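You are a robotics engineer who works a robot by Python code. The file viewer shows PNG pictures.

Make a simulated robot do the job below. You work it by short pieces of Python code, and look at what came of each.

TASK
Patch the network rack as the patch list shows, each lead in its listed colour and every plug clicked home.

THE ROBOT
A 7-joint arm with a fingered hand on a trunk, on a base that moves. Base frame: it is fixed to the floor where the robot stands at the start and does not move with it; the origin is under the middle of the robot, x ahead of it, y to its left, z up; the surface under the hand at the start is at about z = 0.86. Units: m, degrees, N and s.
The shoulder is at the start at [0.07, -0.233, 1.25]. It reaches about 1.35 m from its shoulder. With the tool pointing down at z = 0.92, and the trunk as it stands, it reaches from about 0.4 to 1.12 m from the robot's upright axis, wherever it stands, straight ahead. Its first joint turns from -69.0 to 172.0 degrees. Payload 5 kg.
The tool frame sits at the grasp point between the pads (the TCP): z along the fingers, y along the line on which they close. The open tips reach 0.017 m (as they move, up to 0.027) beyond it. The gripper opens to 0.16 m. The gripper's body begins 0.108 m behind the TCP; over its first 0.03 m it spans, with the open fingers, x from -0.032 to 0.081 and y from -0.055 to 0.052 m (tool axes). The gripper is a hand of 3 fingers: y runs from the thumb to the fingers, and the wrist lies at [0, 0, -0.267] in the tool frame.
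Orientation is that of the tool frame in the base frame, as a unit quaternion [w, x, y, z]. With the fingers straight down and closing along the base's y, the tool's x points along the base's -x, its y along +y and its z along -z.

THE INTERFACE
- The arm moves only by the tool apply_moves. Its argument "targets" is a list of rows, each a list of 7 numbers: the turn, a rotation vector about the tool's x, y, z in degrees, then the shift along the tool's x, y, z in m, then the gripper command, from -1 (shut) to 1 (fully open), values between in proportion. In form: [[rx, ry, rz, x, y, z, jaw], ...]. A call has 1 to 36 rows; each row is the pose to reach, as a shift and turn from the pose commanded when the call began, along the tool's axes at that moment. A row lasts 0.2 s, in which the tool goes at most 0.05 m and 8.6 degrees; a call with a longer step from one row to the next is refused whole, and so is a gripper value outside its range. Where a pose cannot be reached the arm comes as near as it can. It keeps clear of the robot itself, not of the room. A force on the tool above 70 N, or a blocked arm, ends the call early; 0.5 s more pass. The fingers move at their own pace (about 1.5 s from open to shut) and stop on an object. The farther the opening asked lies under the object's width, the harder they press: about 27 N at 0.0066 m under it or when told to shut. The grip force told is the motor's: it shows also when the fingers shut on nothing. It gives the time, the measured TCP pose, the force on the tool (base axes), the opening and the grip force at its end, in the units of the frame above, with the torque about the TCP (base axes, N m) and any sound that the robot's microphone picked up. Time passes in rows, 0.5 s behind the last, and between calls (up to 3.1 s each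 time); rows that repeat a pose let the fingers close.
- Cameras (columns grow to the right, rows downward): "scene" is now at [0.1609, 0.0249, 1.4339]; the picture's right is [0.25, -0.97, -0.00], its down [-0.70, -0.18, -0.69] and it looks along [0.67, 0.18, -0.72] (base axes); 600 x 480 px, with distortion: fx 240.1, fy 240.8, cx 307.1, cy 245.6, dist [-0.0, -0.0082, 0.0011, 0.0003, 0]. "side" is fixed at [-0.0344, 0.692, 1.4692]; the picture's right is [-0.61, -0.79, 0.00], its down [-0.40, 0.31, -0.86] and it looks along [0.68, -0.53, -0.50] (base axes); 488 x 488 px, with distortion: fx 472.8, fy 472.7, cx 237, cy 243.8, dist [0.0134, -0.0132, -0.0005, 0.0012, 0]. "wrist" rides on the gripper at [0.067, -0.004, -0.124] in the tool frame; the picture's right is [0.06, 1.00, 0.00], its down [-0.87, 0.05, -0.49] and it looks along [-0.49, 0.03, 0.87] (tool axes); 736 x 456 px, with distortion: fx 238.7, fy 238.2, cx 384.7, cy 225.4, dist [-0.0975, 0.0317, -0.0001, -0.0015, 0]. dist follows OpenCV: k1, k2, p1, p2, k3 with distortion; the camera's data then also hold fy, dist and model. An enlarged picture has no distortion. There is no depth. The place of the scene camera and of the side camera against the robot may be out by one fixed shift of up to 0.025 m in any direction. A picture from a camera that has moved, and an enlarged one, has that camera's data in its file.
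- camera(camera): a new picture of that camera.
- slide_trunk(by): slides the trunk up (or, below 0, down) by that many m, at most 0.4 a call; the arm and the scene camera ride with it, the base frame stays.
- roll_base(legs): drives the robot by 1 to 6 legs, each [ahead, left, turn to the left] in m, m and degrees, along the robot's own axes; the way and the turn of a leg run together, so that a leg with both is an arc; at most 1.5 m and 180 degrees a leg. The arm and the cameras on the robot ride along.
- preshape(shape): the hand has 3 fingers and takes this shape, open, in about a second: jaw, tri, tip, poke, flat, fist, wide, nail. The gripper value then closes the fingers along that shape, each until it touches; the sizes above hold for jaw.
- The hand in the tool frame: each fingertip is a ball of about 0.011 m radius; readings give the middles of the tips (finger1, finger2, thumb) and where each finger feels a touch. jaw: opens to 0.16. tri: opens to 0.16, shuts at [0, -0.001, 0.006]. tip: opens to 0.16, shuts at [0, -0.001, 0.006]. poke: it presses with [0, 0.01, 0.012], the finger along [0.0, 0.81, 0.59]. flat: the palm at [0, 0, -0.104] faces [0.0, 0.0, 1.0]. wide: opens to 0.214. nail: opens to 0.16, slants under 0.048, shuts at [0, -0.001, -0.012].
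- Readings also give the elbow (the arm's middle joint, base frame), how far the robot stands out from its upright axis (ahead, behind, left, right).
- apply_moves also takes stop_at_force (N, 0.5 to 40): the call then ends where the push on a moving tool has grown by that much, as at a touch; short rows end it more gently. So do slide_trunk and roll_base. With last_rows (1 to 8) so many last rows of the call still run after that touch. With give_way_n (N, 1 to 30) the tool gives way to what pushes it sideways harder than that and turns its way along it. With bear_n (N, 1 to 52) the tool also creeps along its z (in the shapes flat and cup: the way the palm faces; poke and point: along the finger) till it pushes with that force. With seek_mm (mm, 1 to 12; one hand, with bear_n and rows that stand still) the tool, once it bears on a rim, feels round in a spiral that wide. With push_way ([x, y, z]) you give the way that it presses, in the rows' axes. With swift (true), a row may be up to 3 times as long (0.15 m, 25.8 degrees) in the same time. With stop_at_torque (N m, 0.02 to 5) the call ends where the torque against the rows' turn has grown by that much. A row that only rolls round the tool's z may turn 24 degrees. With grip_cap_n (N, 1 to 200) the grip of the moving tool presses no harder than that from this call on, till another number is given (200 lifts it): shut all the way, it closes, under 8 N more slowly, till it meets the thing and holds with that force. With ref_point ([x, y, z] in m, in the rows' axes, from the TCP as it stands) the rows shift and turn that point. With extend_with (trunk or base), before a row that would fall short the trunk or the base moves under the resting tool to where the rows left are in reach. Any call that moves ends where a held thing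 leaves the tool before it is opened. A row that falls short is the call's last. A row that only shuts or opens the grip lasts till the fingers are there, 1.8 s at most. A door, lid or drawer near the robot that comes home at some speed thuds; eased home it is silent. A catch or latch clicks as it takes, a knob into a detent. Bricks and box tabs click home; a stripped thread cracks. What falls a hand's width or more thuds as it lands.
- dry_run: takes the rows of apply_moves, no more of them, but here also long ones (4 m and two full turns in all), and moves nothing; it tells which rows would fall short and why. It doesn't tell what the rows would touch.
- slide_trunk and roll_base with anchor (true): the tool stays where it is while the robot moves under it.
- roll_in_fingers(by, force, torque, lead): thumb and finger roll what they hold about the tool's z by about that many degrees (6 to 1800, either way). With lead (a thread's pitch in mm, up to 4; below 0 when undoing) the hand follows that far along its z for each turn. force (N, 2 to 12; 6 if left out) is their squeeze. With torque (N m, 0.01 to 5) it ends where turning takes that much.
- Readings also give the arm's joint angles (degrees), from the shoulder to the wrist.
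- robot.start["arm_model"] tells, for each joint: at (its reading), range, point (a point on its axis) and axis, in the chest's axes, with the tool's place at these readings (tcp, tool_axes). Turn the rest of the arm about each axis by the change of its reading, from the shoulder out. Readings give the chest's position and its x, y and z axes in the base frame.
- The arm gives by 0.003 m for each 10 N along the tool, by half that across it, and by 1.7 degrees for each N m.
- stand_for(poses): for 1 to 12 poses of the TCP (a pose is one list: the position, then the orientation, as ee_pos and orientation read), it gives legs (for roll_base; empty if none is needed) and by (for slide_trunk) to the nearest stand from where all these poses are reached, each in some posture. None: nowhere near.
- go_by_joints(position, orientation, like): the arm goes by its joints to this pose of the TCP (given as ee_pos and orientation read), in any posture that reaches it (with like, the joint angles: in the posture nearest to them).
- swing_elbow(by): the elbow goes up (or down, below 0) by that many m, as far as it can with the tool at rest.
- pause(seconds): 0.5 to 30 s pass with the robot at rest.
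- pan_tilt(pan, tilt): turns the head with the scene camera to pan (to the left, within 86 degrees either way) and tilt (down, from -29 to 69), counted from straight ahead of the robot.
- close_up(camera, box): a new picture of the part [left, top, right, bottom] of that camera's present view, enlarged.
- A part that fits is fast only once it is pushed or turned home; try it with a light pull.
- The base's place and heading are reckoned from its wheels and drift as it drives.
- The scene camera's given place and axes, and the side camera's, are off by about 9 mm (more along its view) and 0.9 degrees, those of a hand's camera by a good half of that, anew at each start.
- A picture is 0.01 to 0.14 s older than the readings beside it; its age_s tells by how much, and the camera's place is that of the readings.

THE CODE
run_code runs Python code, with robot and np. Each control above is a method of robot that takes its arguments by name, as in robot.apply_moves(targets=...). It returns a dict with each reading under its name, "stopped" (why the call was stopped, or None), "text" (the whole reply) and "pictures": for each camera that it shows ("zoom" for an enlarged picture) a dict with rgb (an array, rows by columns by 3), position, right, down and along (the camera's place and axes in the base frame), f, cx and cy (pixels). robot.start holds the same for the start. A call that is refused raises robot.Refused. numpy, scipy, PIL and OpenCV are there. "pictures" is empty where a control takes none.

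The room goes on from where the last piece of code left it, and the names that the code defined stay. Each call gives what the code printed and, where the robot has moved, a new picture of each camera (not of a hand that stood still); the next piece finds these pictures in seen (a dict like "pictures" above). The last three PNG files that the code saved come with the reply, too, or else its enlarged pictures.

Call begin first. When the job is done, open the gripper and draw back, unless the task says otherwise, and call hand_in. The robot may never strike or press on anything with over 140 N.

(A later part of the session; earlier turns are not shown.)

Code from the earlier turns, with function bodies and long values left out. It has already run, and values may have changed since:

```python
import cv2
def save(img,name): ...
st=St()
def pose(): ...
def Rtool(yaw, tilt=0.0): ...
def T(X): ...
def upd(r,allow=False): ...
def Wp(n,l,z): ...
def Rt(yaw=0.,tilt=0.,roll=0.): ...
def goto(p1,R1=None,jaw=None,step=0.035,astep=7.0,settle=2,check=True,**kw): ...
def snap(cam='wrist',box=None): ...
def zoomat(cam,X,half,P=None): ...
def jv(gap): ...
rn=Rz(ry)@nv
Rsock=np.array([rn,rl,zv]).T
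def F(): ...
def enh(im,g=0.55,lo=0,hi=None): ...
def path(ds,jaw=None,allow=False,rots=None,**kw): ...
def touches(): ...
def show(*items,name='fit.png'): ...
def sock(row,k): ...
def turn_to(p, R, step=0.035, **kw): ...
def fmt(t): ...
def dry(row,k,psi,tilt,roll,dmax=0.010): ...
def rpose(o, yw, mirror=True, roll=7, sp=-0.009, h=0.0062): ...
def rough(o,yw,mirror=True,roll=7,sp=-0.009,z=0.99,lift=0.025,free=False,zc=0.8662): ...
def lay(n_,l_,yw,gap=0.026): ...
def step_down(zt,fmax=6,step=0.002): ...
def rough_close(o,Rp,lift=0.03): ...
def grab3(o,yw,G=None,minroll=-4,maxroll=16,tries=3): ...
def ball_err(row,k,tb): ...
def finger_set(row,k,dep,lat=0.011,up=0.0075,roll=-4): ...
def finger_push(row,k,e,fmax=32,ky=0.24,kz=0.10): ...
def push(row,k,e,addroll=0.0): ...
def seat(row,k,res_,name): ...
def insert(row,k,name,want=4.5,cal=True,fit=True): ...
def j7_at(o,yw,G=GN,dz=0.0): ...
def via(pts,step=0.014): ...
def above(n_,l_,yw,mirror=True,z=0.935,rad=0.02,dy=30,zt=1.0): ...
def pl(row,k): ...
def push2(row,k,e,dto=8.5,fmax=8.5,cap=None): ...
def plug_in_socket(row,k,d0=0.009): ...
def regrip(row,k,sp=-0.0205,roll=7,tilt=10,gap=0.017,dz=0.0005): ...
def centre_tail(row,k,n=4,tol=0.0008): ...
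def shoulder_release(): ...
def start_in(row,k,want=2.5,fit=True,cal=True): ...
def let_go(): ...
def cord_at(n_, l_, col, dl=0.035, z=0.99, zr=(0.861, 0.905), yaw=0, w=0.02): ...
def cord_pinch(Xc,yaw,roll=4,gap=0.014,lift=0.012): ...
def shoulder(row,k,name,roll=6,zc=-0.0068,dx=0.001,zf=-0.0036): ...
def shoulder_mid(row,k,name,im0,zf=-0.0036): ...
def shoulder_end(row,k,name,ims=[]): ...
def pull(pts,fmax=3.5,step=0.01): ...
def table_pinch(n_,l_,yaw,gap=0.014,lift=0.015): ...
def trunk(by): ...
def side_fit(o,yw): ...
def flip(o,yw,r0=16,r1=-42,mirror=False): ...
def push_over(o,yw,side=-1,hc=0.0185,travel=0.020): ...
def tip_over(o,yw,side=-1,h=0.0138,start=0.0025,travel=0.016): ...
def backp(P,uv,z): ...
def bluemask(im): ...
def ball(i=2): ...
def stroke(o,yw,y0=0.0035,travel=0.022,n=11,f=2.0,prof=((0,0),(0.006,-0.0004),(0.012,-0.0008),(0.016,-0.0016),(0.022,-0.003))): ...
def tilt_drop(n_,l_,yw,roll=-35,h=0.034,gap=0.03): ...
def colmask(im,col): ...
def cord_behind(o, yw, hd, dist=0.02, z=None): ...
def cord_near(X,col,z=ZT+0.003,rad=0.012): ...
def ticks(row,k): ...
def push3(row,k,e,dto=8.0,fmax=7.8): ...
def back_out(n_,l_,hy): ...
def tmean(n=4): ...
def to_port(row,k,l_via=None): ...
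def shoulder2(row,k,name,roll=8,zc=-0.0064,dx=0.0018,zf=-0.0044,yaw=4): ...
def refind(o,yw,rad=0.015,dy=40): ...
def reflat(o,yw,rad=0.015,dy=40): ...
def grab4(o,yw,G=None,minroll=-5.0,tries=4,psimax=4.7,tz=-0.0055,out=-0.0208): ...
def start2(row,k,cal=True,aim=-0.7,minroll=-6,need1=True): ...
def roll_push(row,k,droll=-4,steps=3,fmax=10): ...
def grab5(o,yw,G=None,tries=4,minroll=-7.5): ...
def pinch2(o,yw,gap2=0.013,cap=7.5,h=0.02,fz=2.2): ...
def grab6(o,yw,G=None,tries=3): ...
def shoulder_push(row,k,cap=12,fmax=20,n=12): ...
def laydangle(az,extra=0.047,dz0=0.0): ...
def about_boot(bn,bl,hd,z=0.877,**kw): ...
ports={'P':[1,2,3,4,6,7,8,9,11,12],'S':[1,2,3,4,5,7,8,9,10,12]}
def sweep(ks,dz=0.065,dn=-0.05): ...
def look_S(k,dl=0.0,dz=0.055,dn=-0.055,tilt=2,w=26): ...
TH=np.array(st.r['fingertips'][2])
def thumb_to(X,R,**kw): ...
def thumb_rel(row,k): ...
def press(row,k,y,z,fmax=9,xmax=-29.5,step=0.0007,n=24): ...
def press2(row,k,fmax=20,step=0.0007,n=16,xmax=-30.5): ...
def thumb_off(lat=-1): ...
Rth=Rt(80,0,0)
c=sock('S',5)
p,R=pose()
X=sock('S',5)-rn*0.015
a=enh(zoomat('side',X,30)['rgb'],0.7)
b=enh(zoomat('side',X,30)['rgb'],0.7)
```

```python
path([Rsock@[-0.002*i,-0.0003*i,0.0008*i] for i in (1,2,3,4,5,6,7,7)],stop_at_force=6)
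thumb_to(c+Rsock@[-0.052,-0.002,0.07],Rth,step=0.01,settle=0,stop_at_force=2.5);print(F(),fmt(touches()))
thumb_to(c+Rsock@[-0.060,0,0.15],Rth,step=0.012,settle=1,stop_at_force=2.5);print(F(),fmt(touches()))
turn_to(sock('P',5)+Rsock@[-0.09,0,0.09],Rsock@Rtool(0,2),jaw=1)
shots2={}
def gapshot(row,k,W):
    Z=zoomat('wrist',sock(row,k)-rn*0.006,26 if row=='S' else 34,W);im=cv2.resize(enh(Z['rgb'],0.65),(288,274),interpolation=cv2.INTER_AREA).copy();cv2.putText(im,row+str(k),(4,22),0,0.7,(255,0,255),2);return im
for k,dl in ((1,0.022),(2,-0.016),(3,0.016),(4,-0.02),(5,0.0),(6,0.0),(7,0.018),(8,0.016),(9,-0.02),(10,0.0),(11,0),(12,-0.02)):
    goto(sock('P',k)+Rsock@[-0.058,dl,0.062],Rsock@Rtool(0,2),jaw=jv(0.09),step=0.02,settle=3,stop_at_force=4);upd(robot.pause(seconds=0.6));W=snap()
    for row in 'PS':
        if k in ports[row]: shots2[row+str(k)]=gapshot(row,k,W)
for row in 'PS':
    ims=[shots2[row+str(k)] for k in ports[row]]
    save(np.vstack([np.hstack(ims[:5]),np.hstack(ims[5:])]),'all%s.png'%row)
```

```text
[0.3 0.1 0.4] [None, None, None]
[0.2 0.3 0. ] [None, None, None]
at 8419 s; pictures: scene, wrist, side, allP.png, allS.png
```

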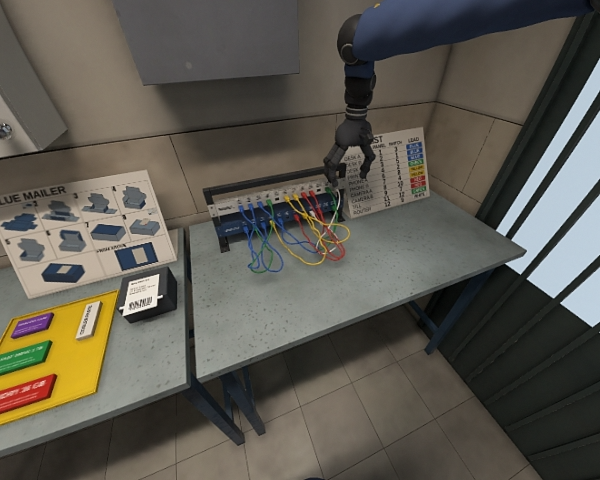

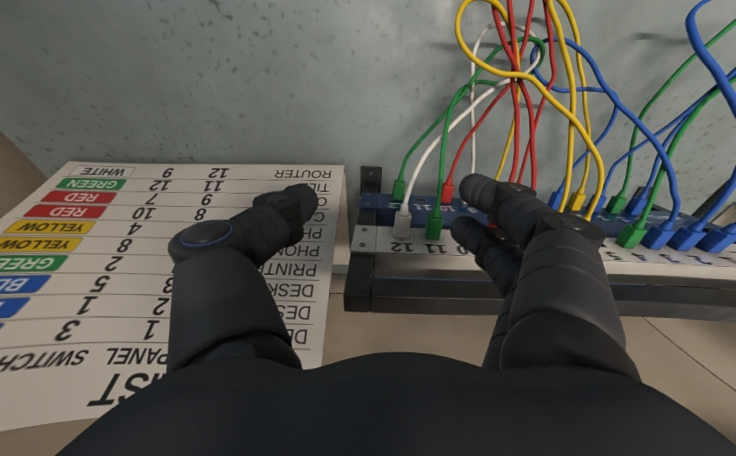

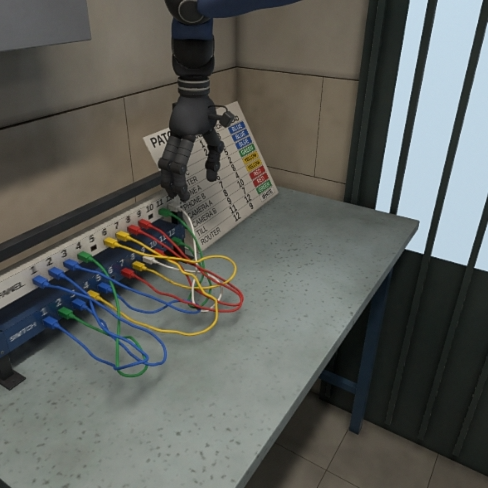

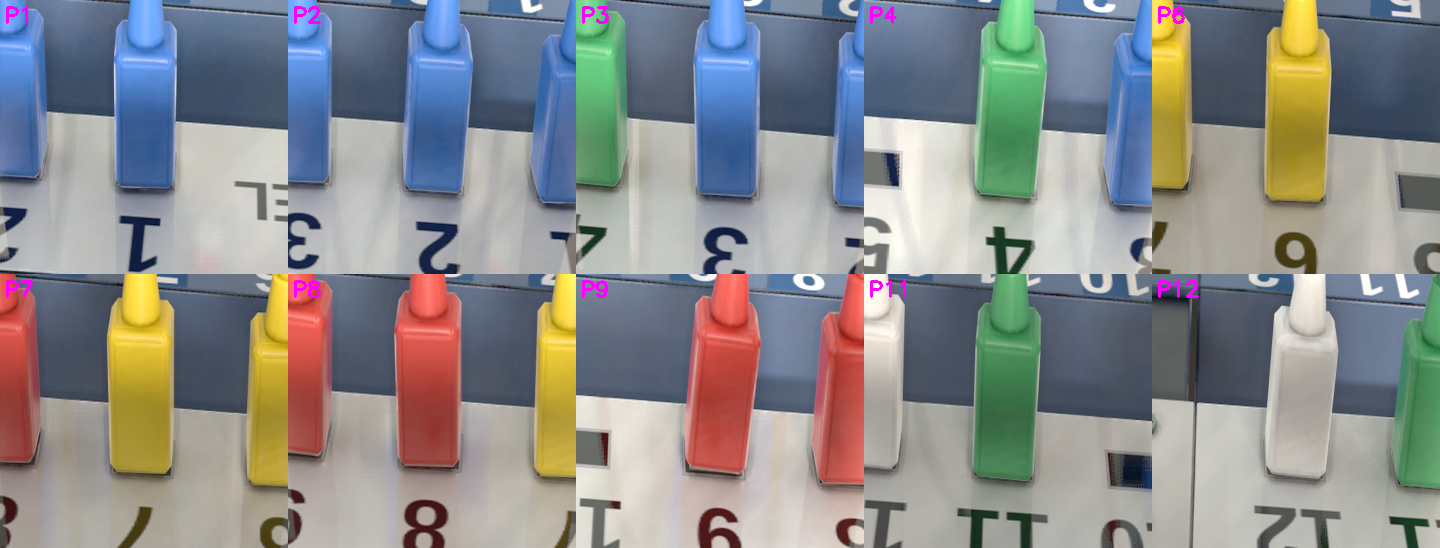

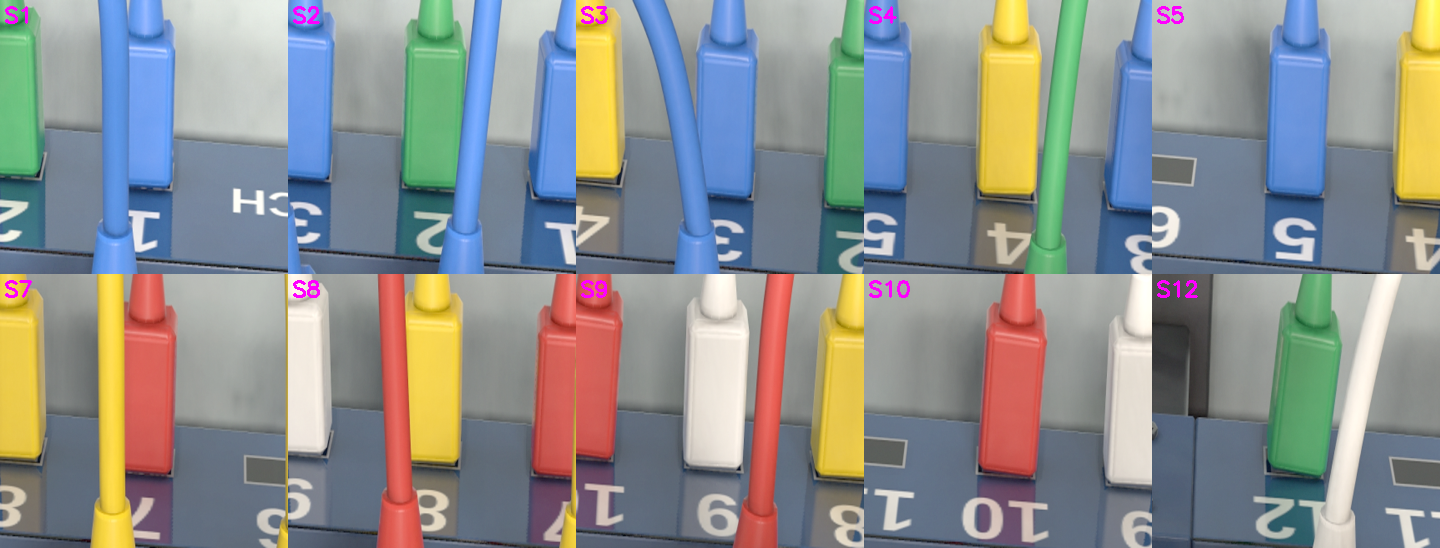

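```python
goto(Wp(0.70,0.03,1.13),Rt(0,-4),jaw=1,settle=3);upd(robot.pause(seconds=0.6))
Z1=zoomat('wrist',Wp(0.73,0.05,0.93),260)
goto(Wp(0.70,0.22,1.13),Rt(0,-4),jaw=1,settle=3);upd(robot.pause(seconds=0.6))
Z2=zoomat('wrist',Wp(0.73,0.23,0.93),260)
big=lambda Z:cv2.resize(enh(Z['rgb'],0.7),None,fx=1.6,fy=1.6,interpolation=cv2.INTER_CUBIC)[::-1,::-1]
save(np.hstack([big(Z2),big(Z1)]),'trace.png')
goto(Wp(0.50,-0.12,1.16),Rt(0,0),jaw=1,settle=3);upd(robot.pause(seconds=1.0))
save(np.hstack([cv2.resize(enh(zoomat('side',Wp(0.76,0.12,0.95),250)['rgb'],0.7),None,fx=1.6,fy=1.6,interpolation=cv2.INTER_CUBIC),cv2.resize(enh(zoomat('side',Wp(0.88,-0.3,0.98),150)['rgb'],0.7),None,fx=1.6,fy=1.6,interpolation=cv2.INTER_CUBIC)]),'list.png')
save(cv2.resize(enh(zoomat('scene',Wp(0.76,0.12,0.95),160)['rgb'],0.7),None,fx=2,fy=2,interpolation=cv2.INTER_CUBIC),'front.png')
print(st.r['finger_gap'],F(),T(pose()[0]),T(np.array(st.r['elbow'])))
```

```text
Traceback (most recent call last):
  File "code472", line 8, in <module>
    save(np.hstack([cv2.resize(enh(zoomat('side',Wp(0.76,0.12,0.95),250)['rgb'],0.7),None,fx=1.6,fy=1.6,interpolation=cv2.INTER_CUBIC),cv2.resize(enh(zoomat('side',Wp(0.88,-0.3,0.98),150)['rgb'],0.7),None,fx=1.6,fy=1.6,interpolation=cv2.INTER_CUBIC)]),'list.png')
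                                   ~~~~~~^^^^^^^^^^^^^^^^^^^^^^^^^^^^^^^
  File "code18", line 11, in zoomat
    return snap(cam,[int(round(u-hw)),int(round(v-hh)),int(round(u+hw)),int(round(v+hh))])
  File "code18", line 4, in snap
    P=_snap(cam,box)
  File "code8", line 5, in snap
    r=robot.camera(camera=cam) if box is None else robot.close_up(camera=cam,box=box)
                                                   ~~~~~~~~~~~~~~^^^^^^^^^^^^^^^^^^^^
Refused: -12 is not a number from 0 to 488
at 8429 s; pictures: scene, wrist, side
```

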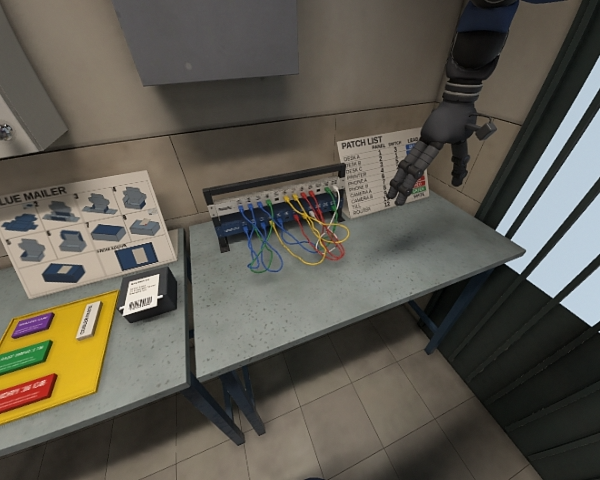

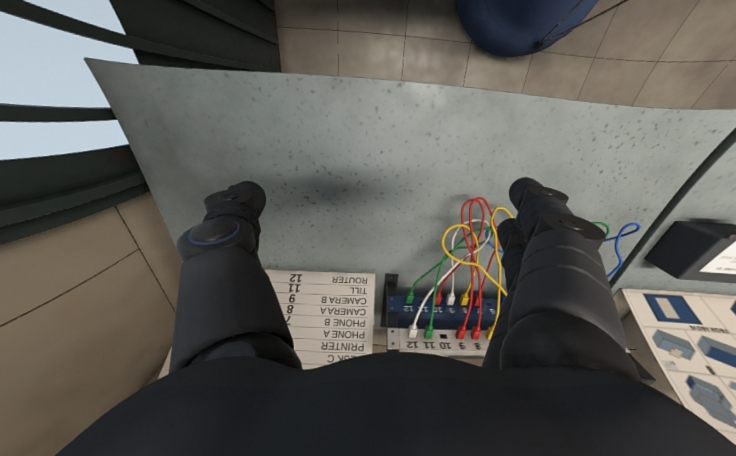

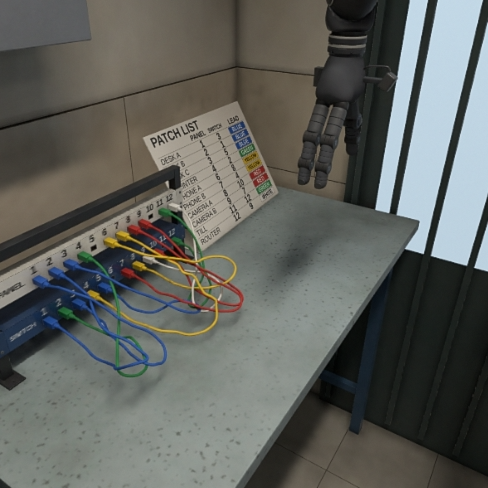

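```python
up=lambda im,f:cv2.resize(enh(im,0.7),None,fx=f,fy=f,interpolation=cv2.INTER_CUBIC)
save(np.hstack([big(Z2),big(Z1)]),'trace.png')
A=up(snap('side',[10,170,260,400])['rgb'],1.6);Bq=up(snap('side',[135,98,290,255])['rgb'],1.6)
hh=min(A.shape[0],Bq.shape[0]);save(np.hstack([A[:hh],Bq[:hh]]),'list.png')
save(up(snap('scene',[200,160,360,285])['rgb'],2),'front.png')
print(st.r['finger_gap'],F(),T(pose()[0]),fmt(touches()))
```

```text
0.1588 [0.2 0.1 0.2] [ 0.5038 -0.1199  1.1607] [None, None, None]
at 8429 s; pictures: list.png, front.png
```

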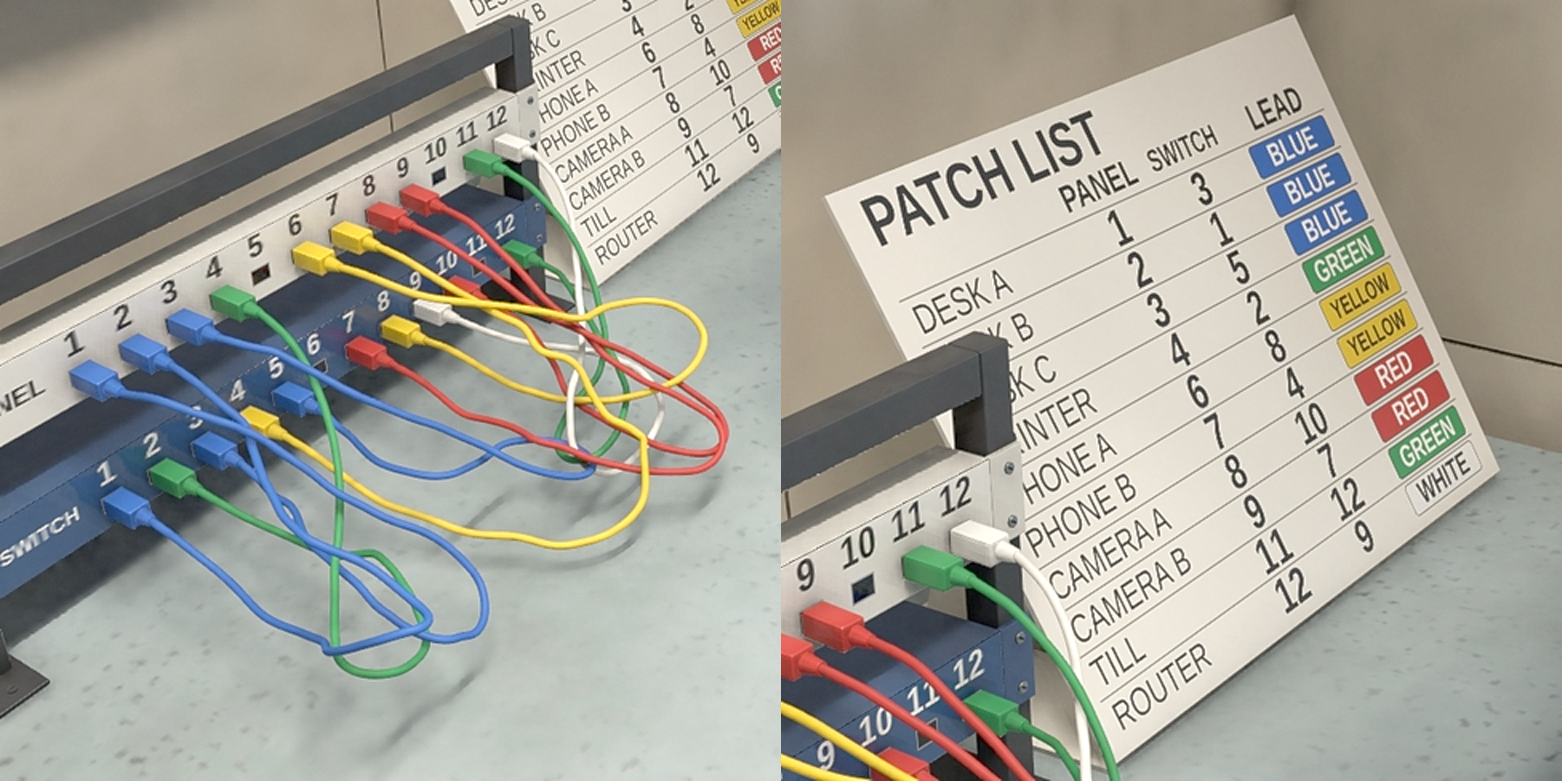

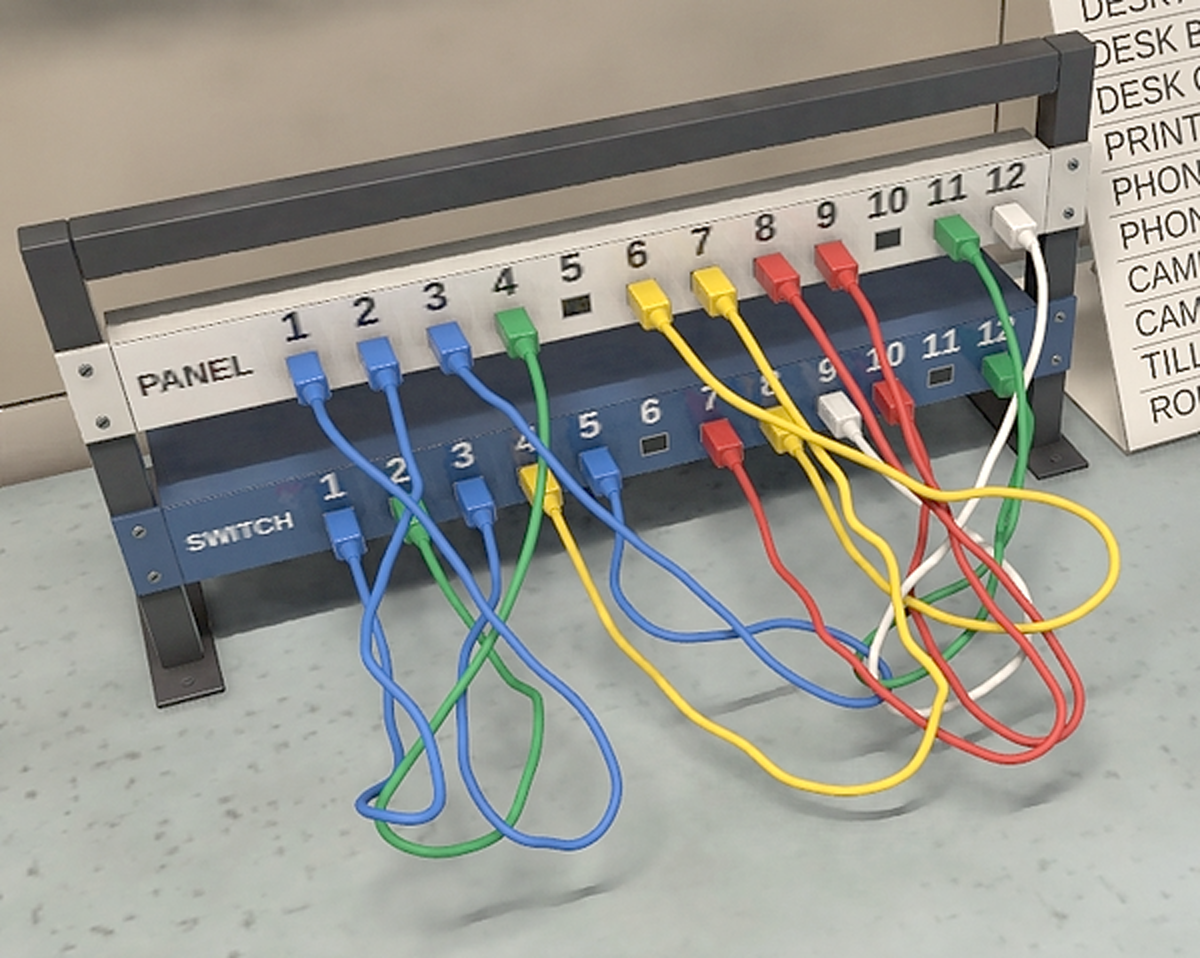

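```python
save(np.ascontiguousarray(up(Z1['rgb'],2.2)[::-1,::-1]),'trace2.png')
save(up(snap('side',[115,210,255,330])['rgb'],2),'reds.png')
```

```text
at 8429 s; pictures: trace2.png, reds.png
```

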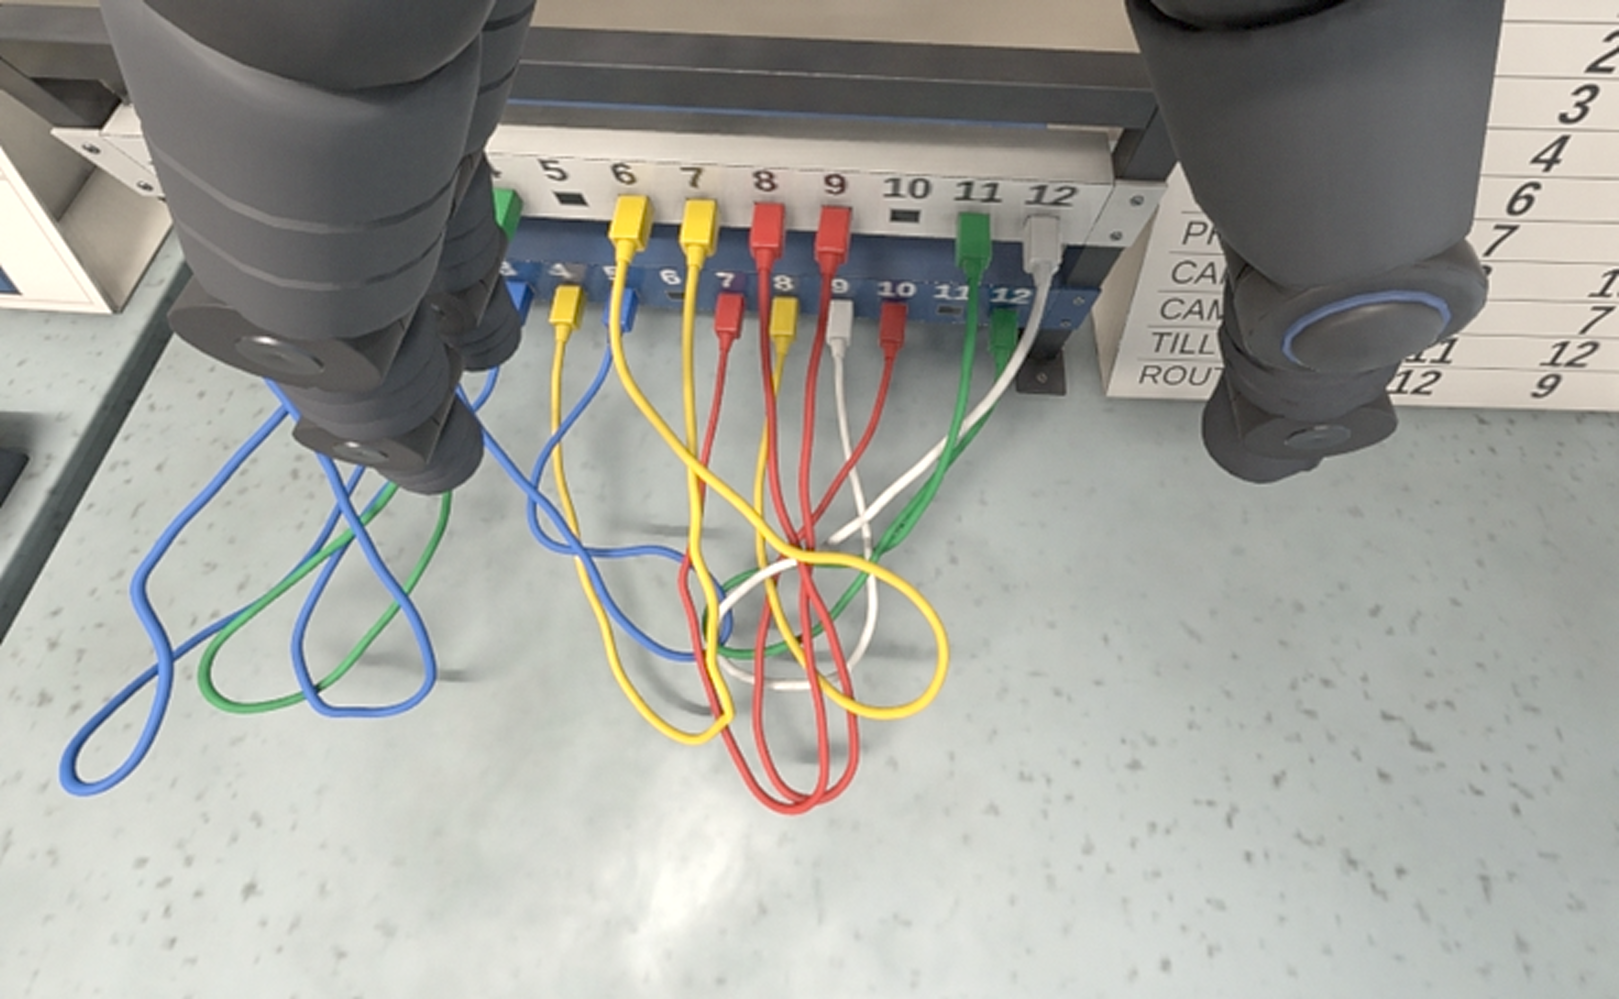

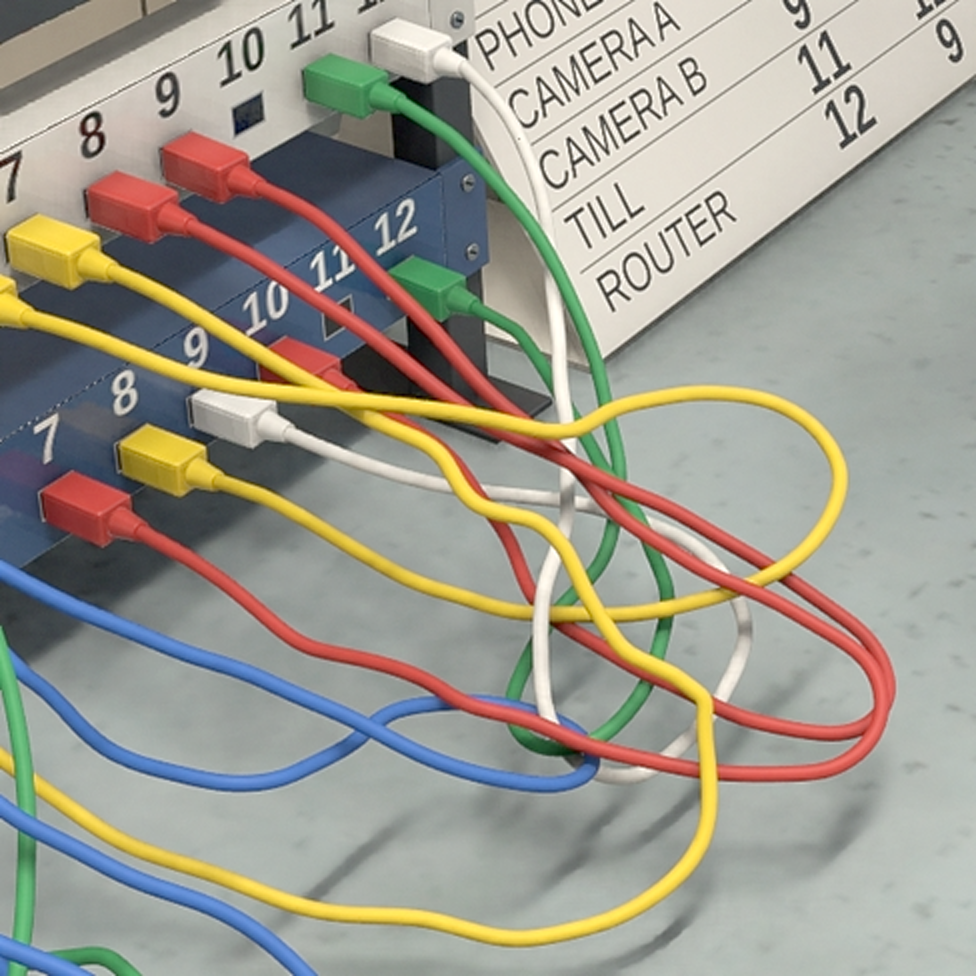

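Request:
hand_in()

```text
Handed in.
```

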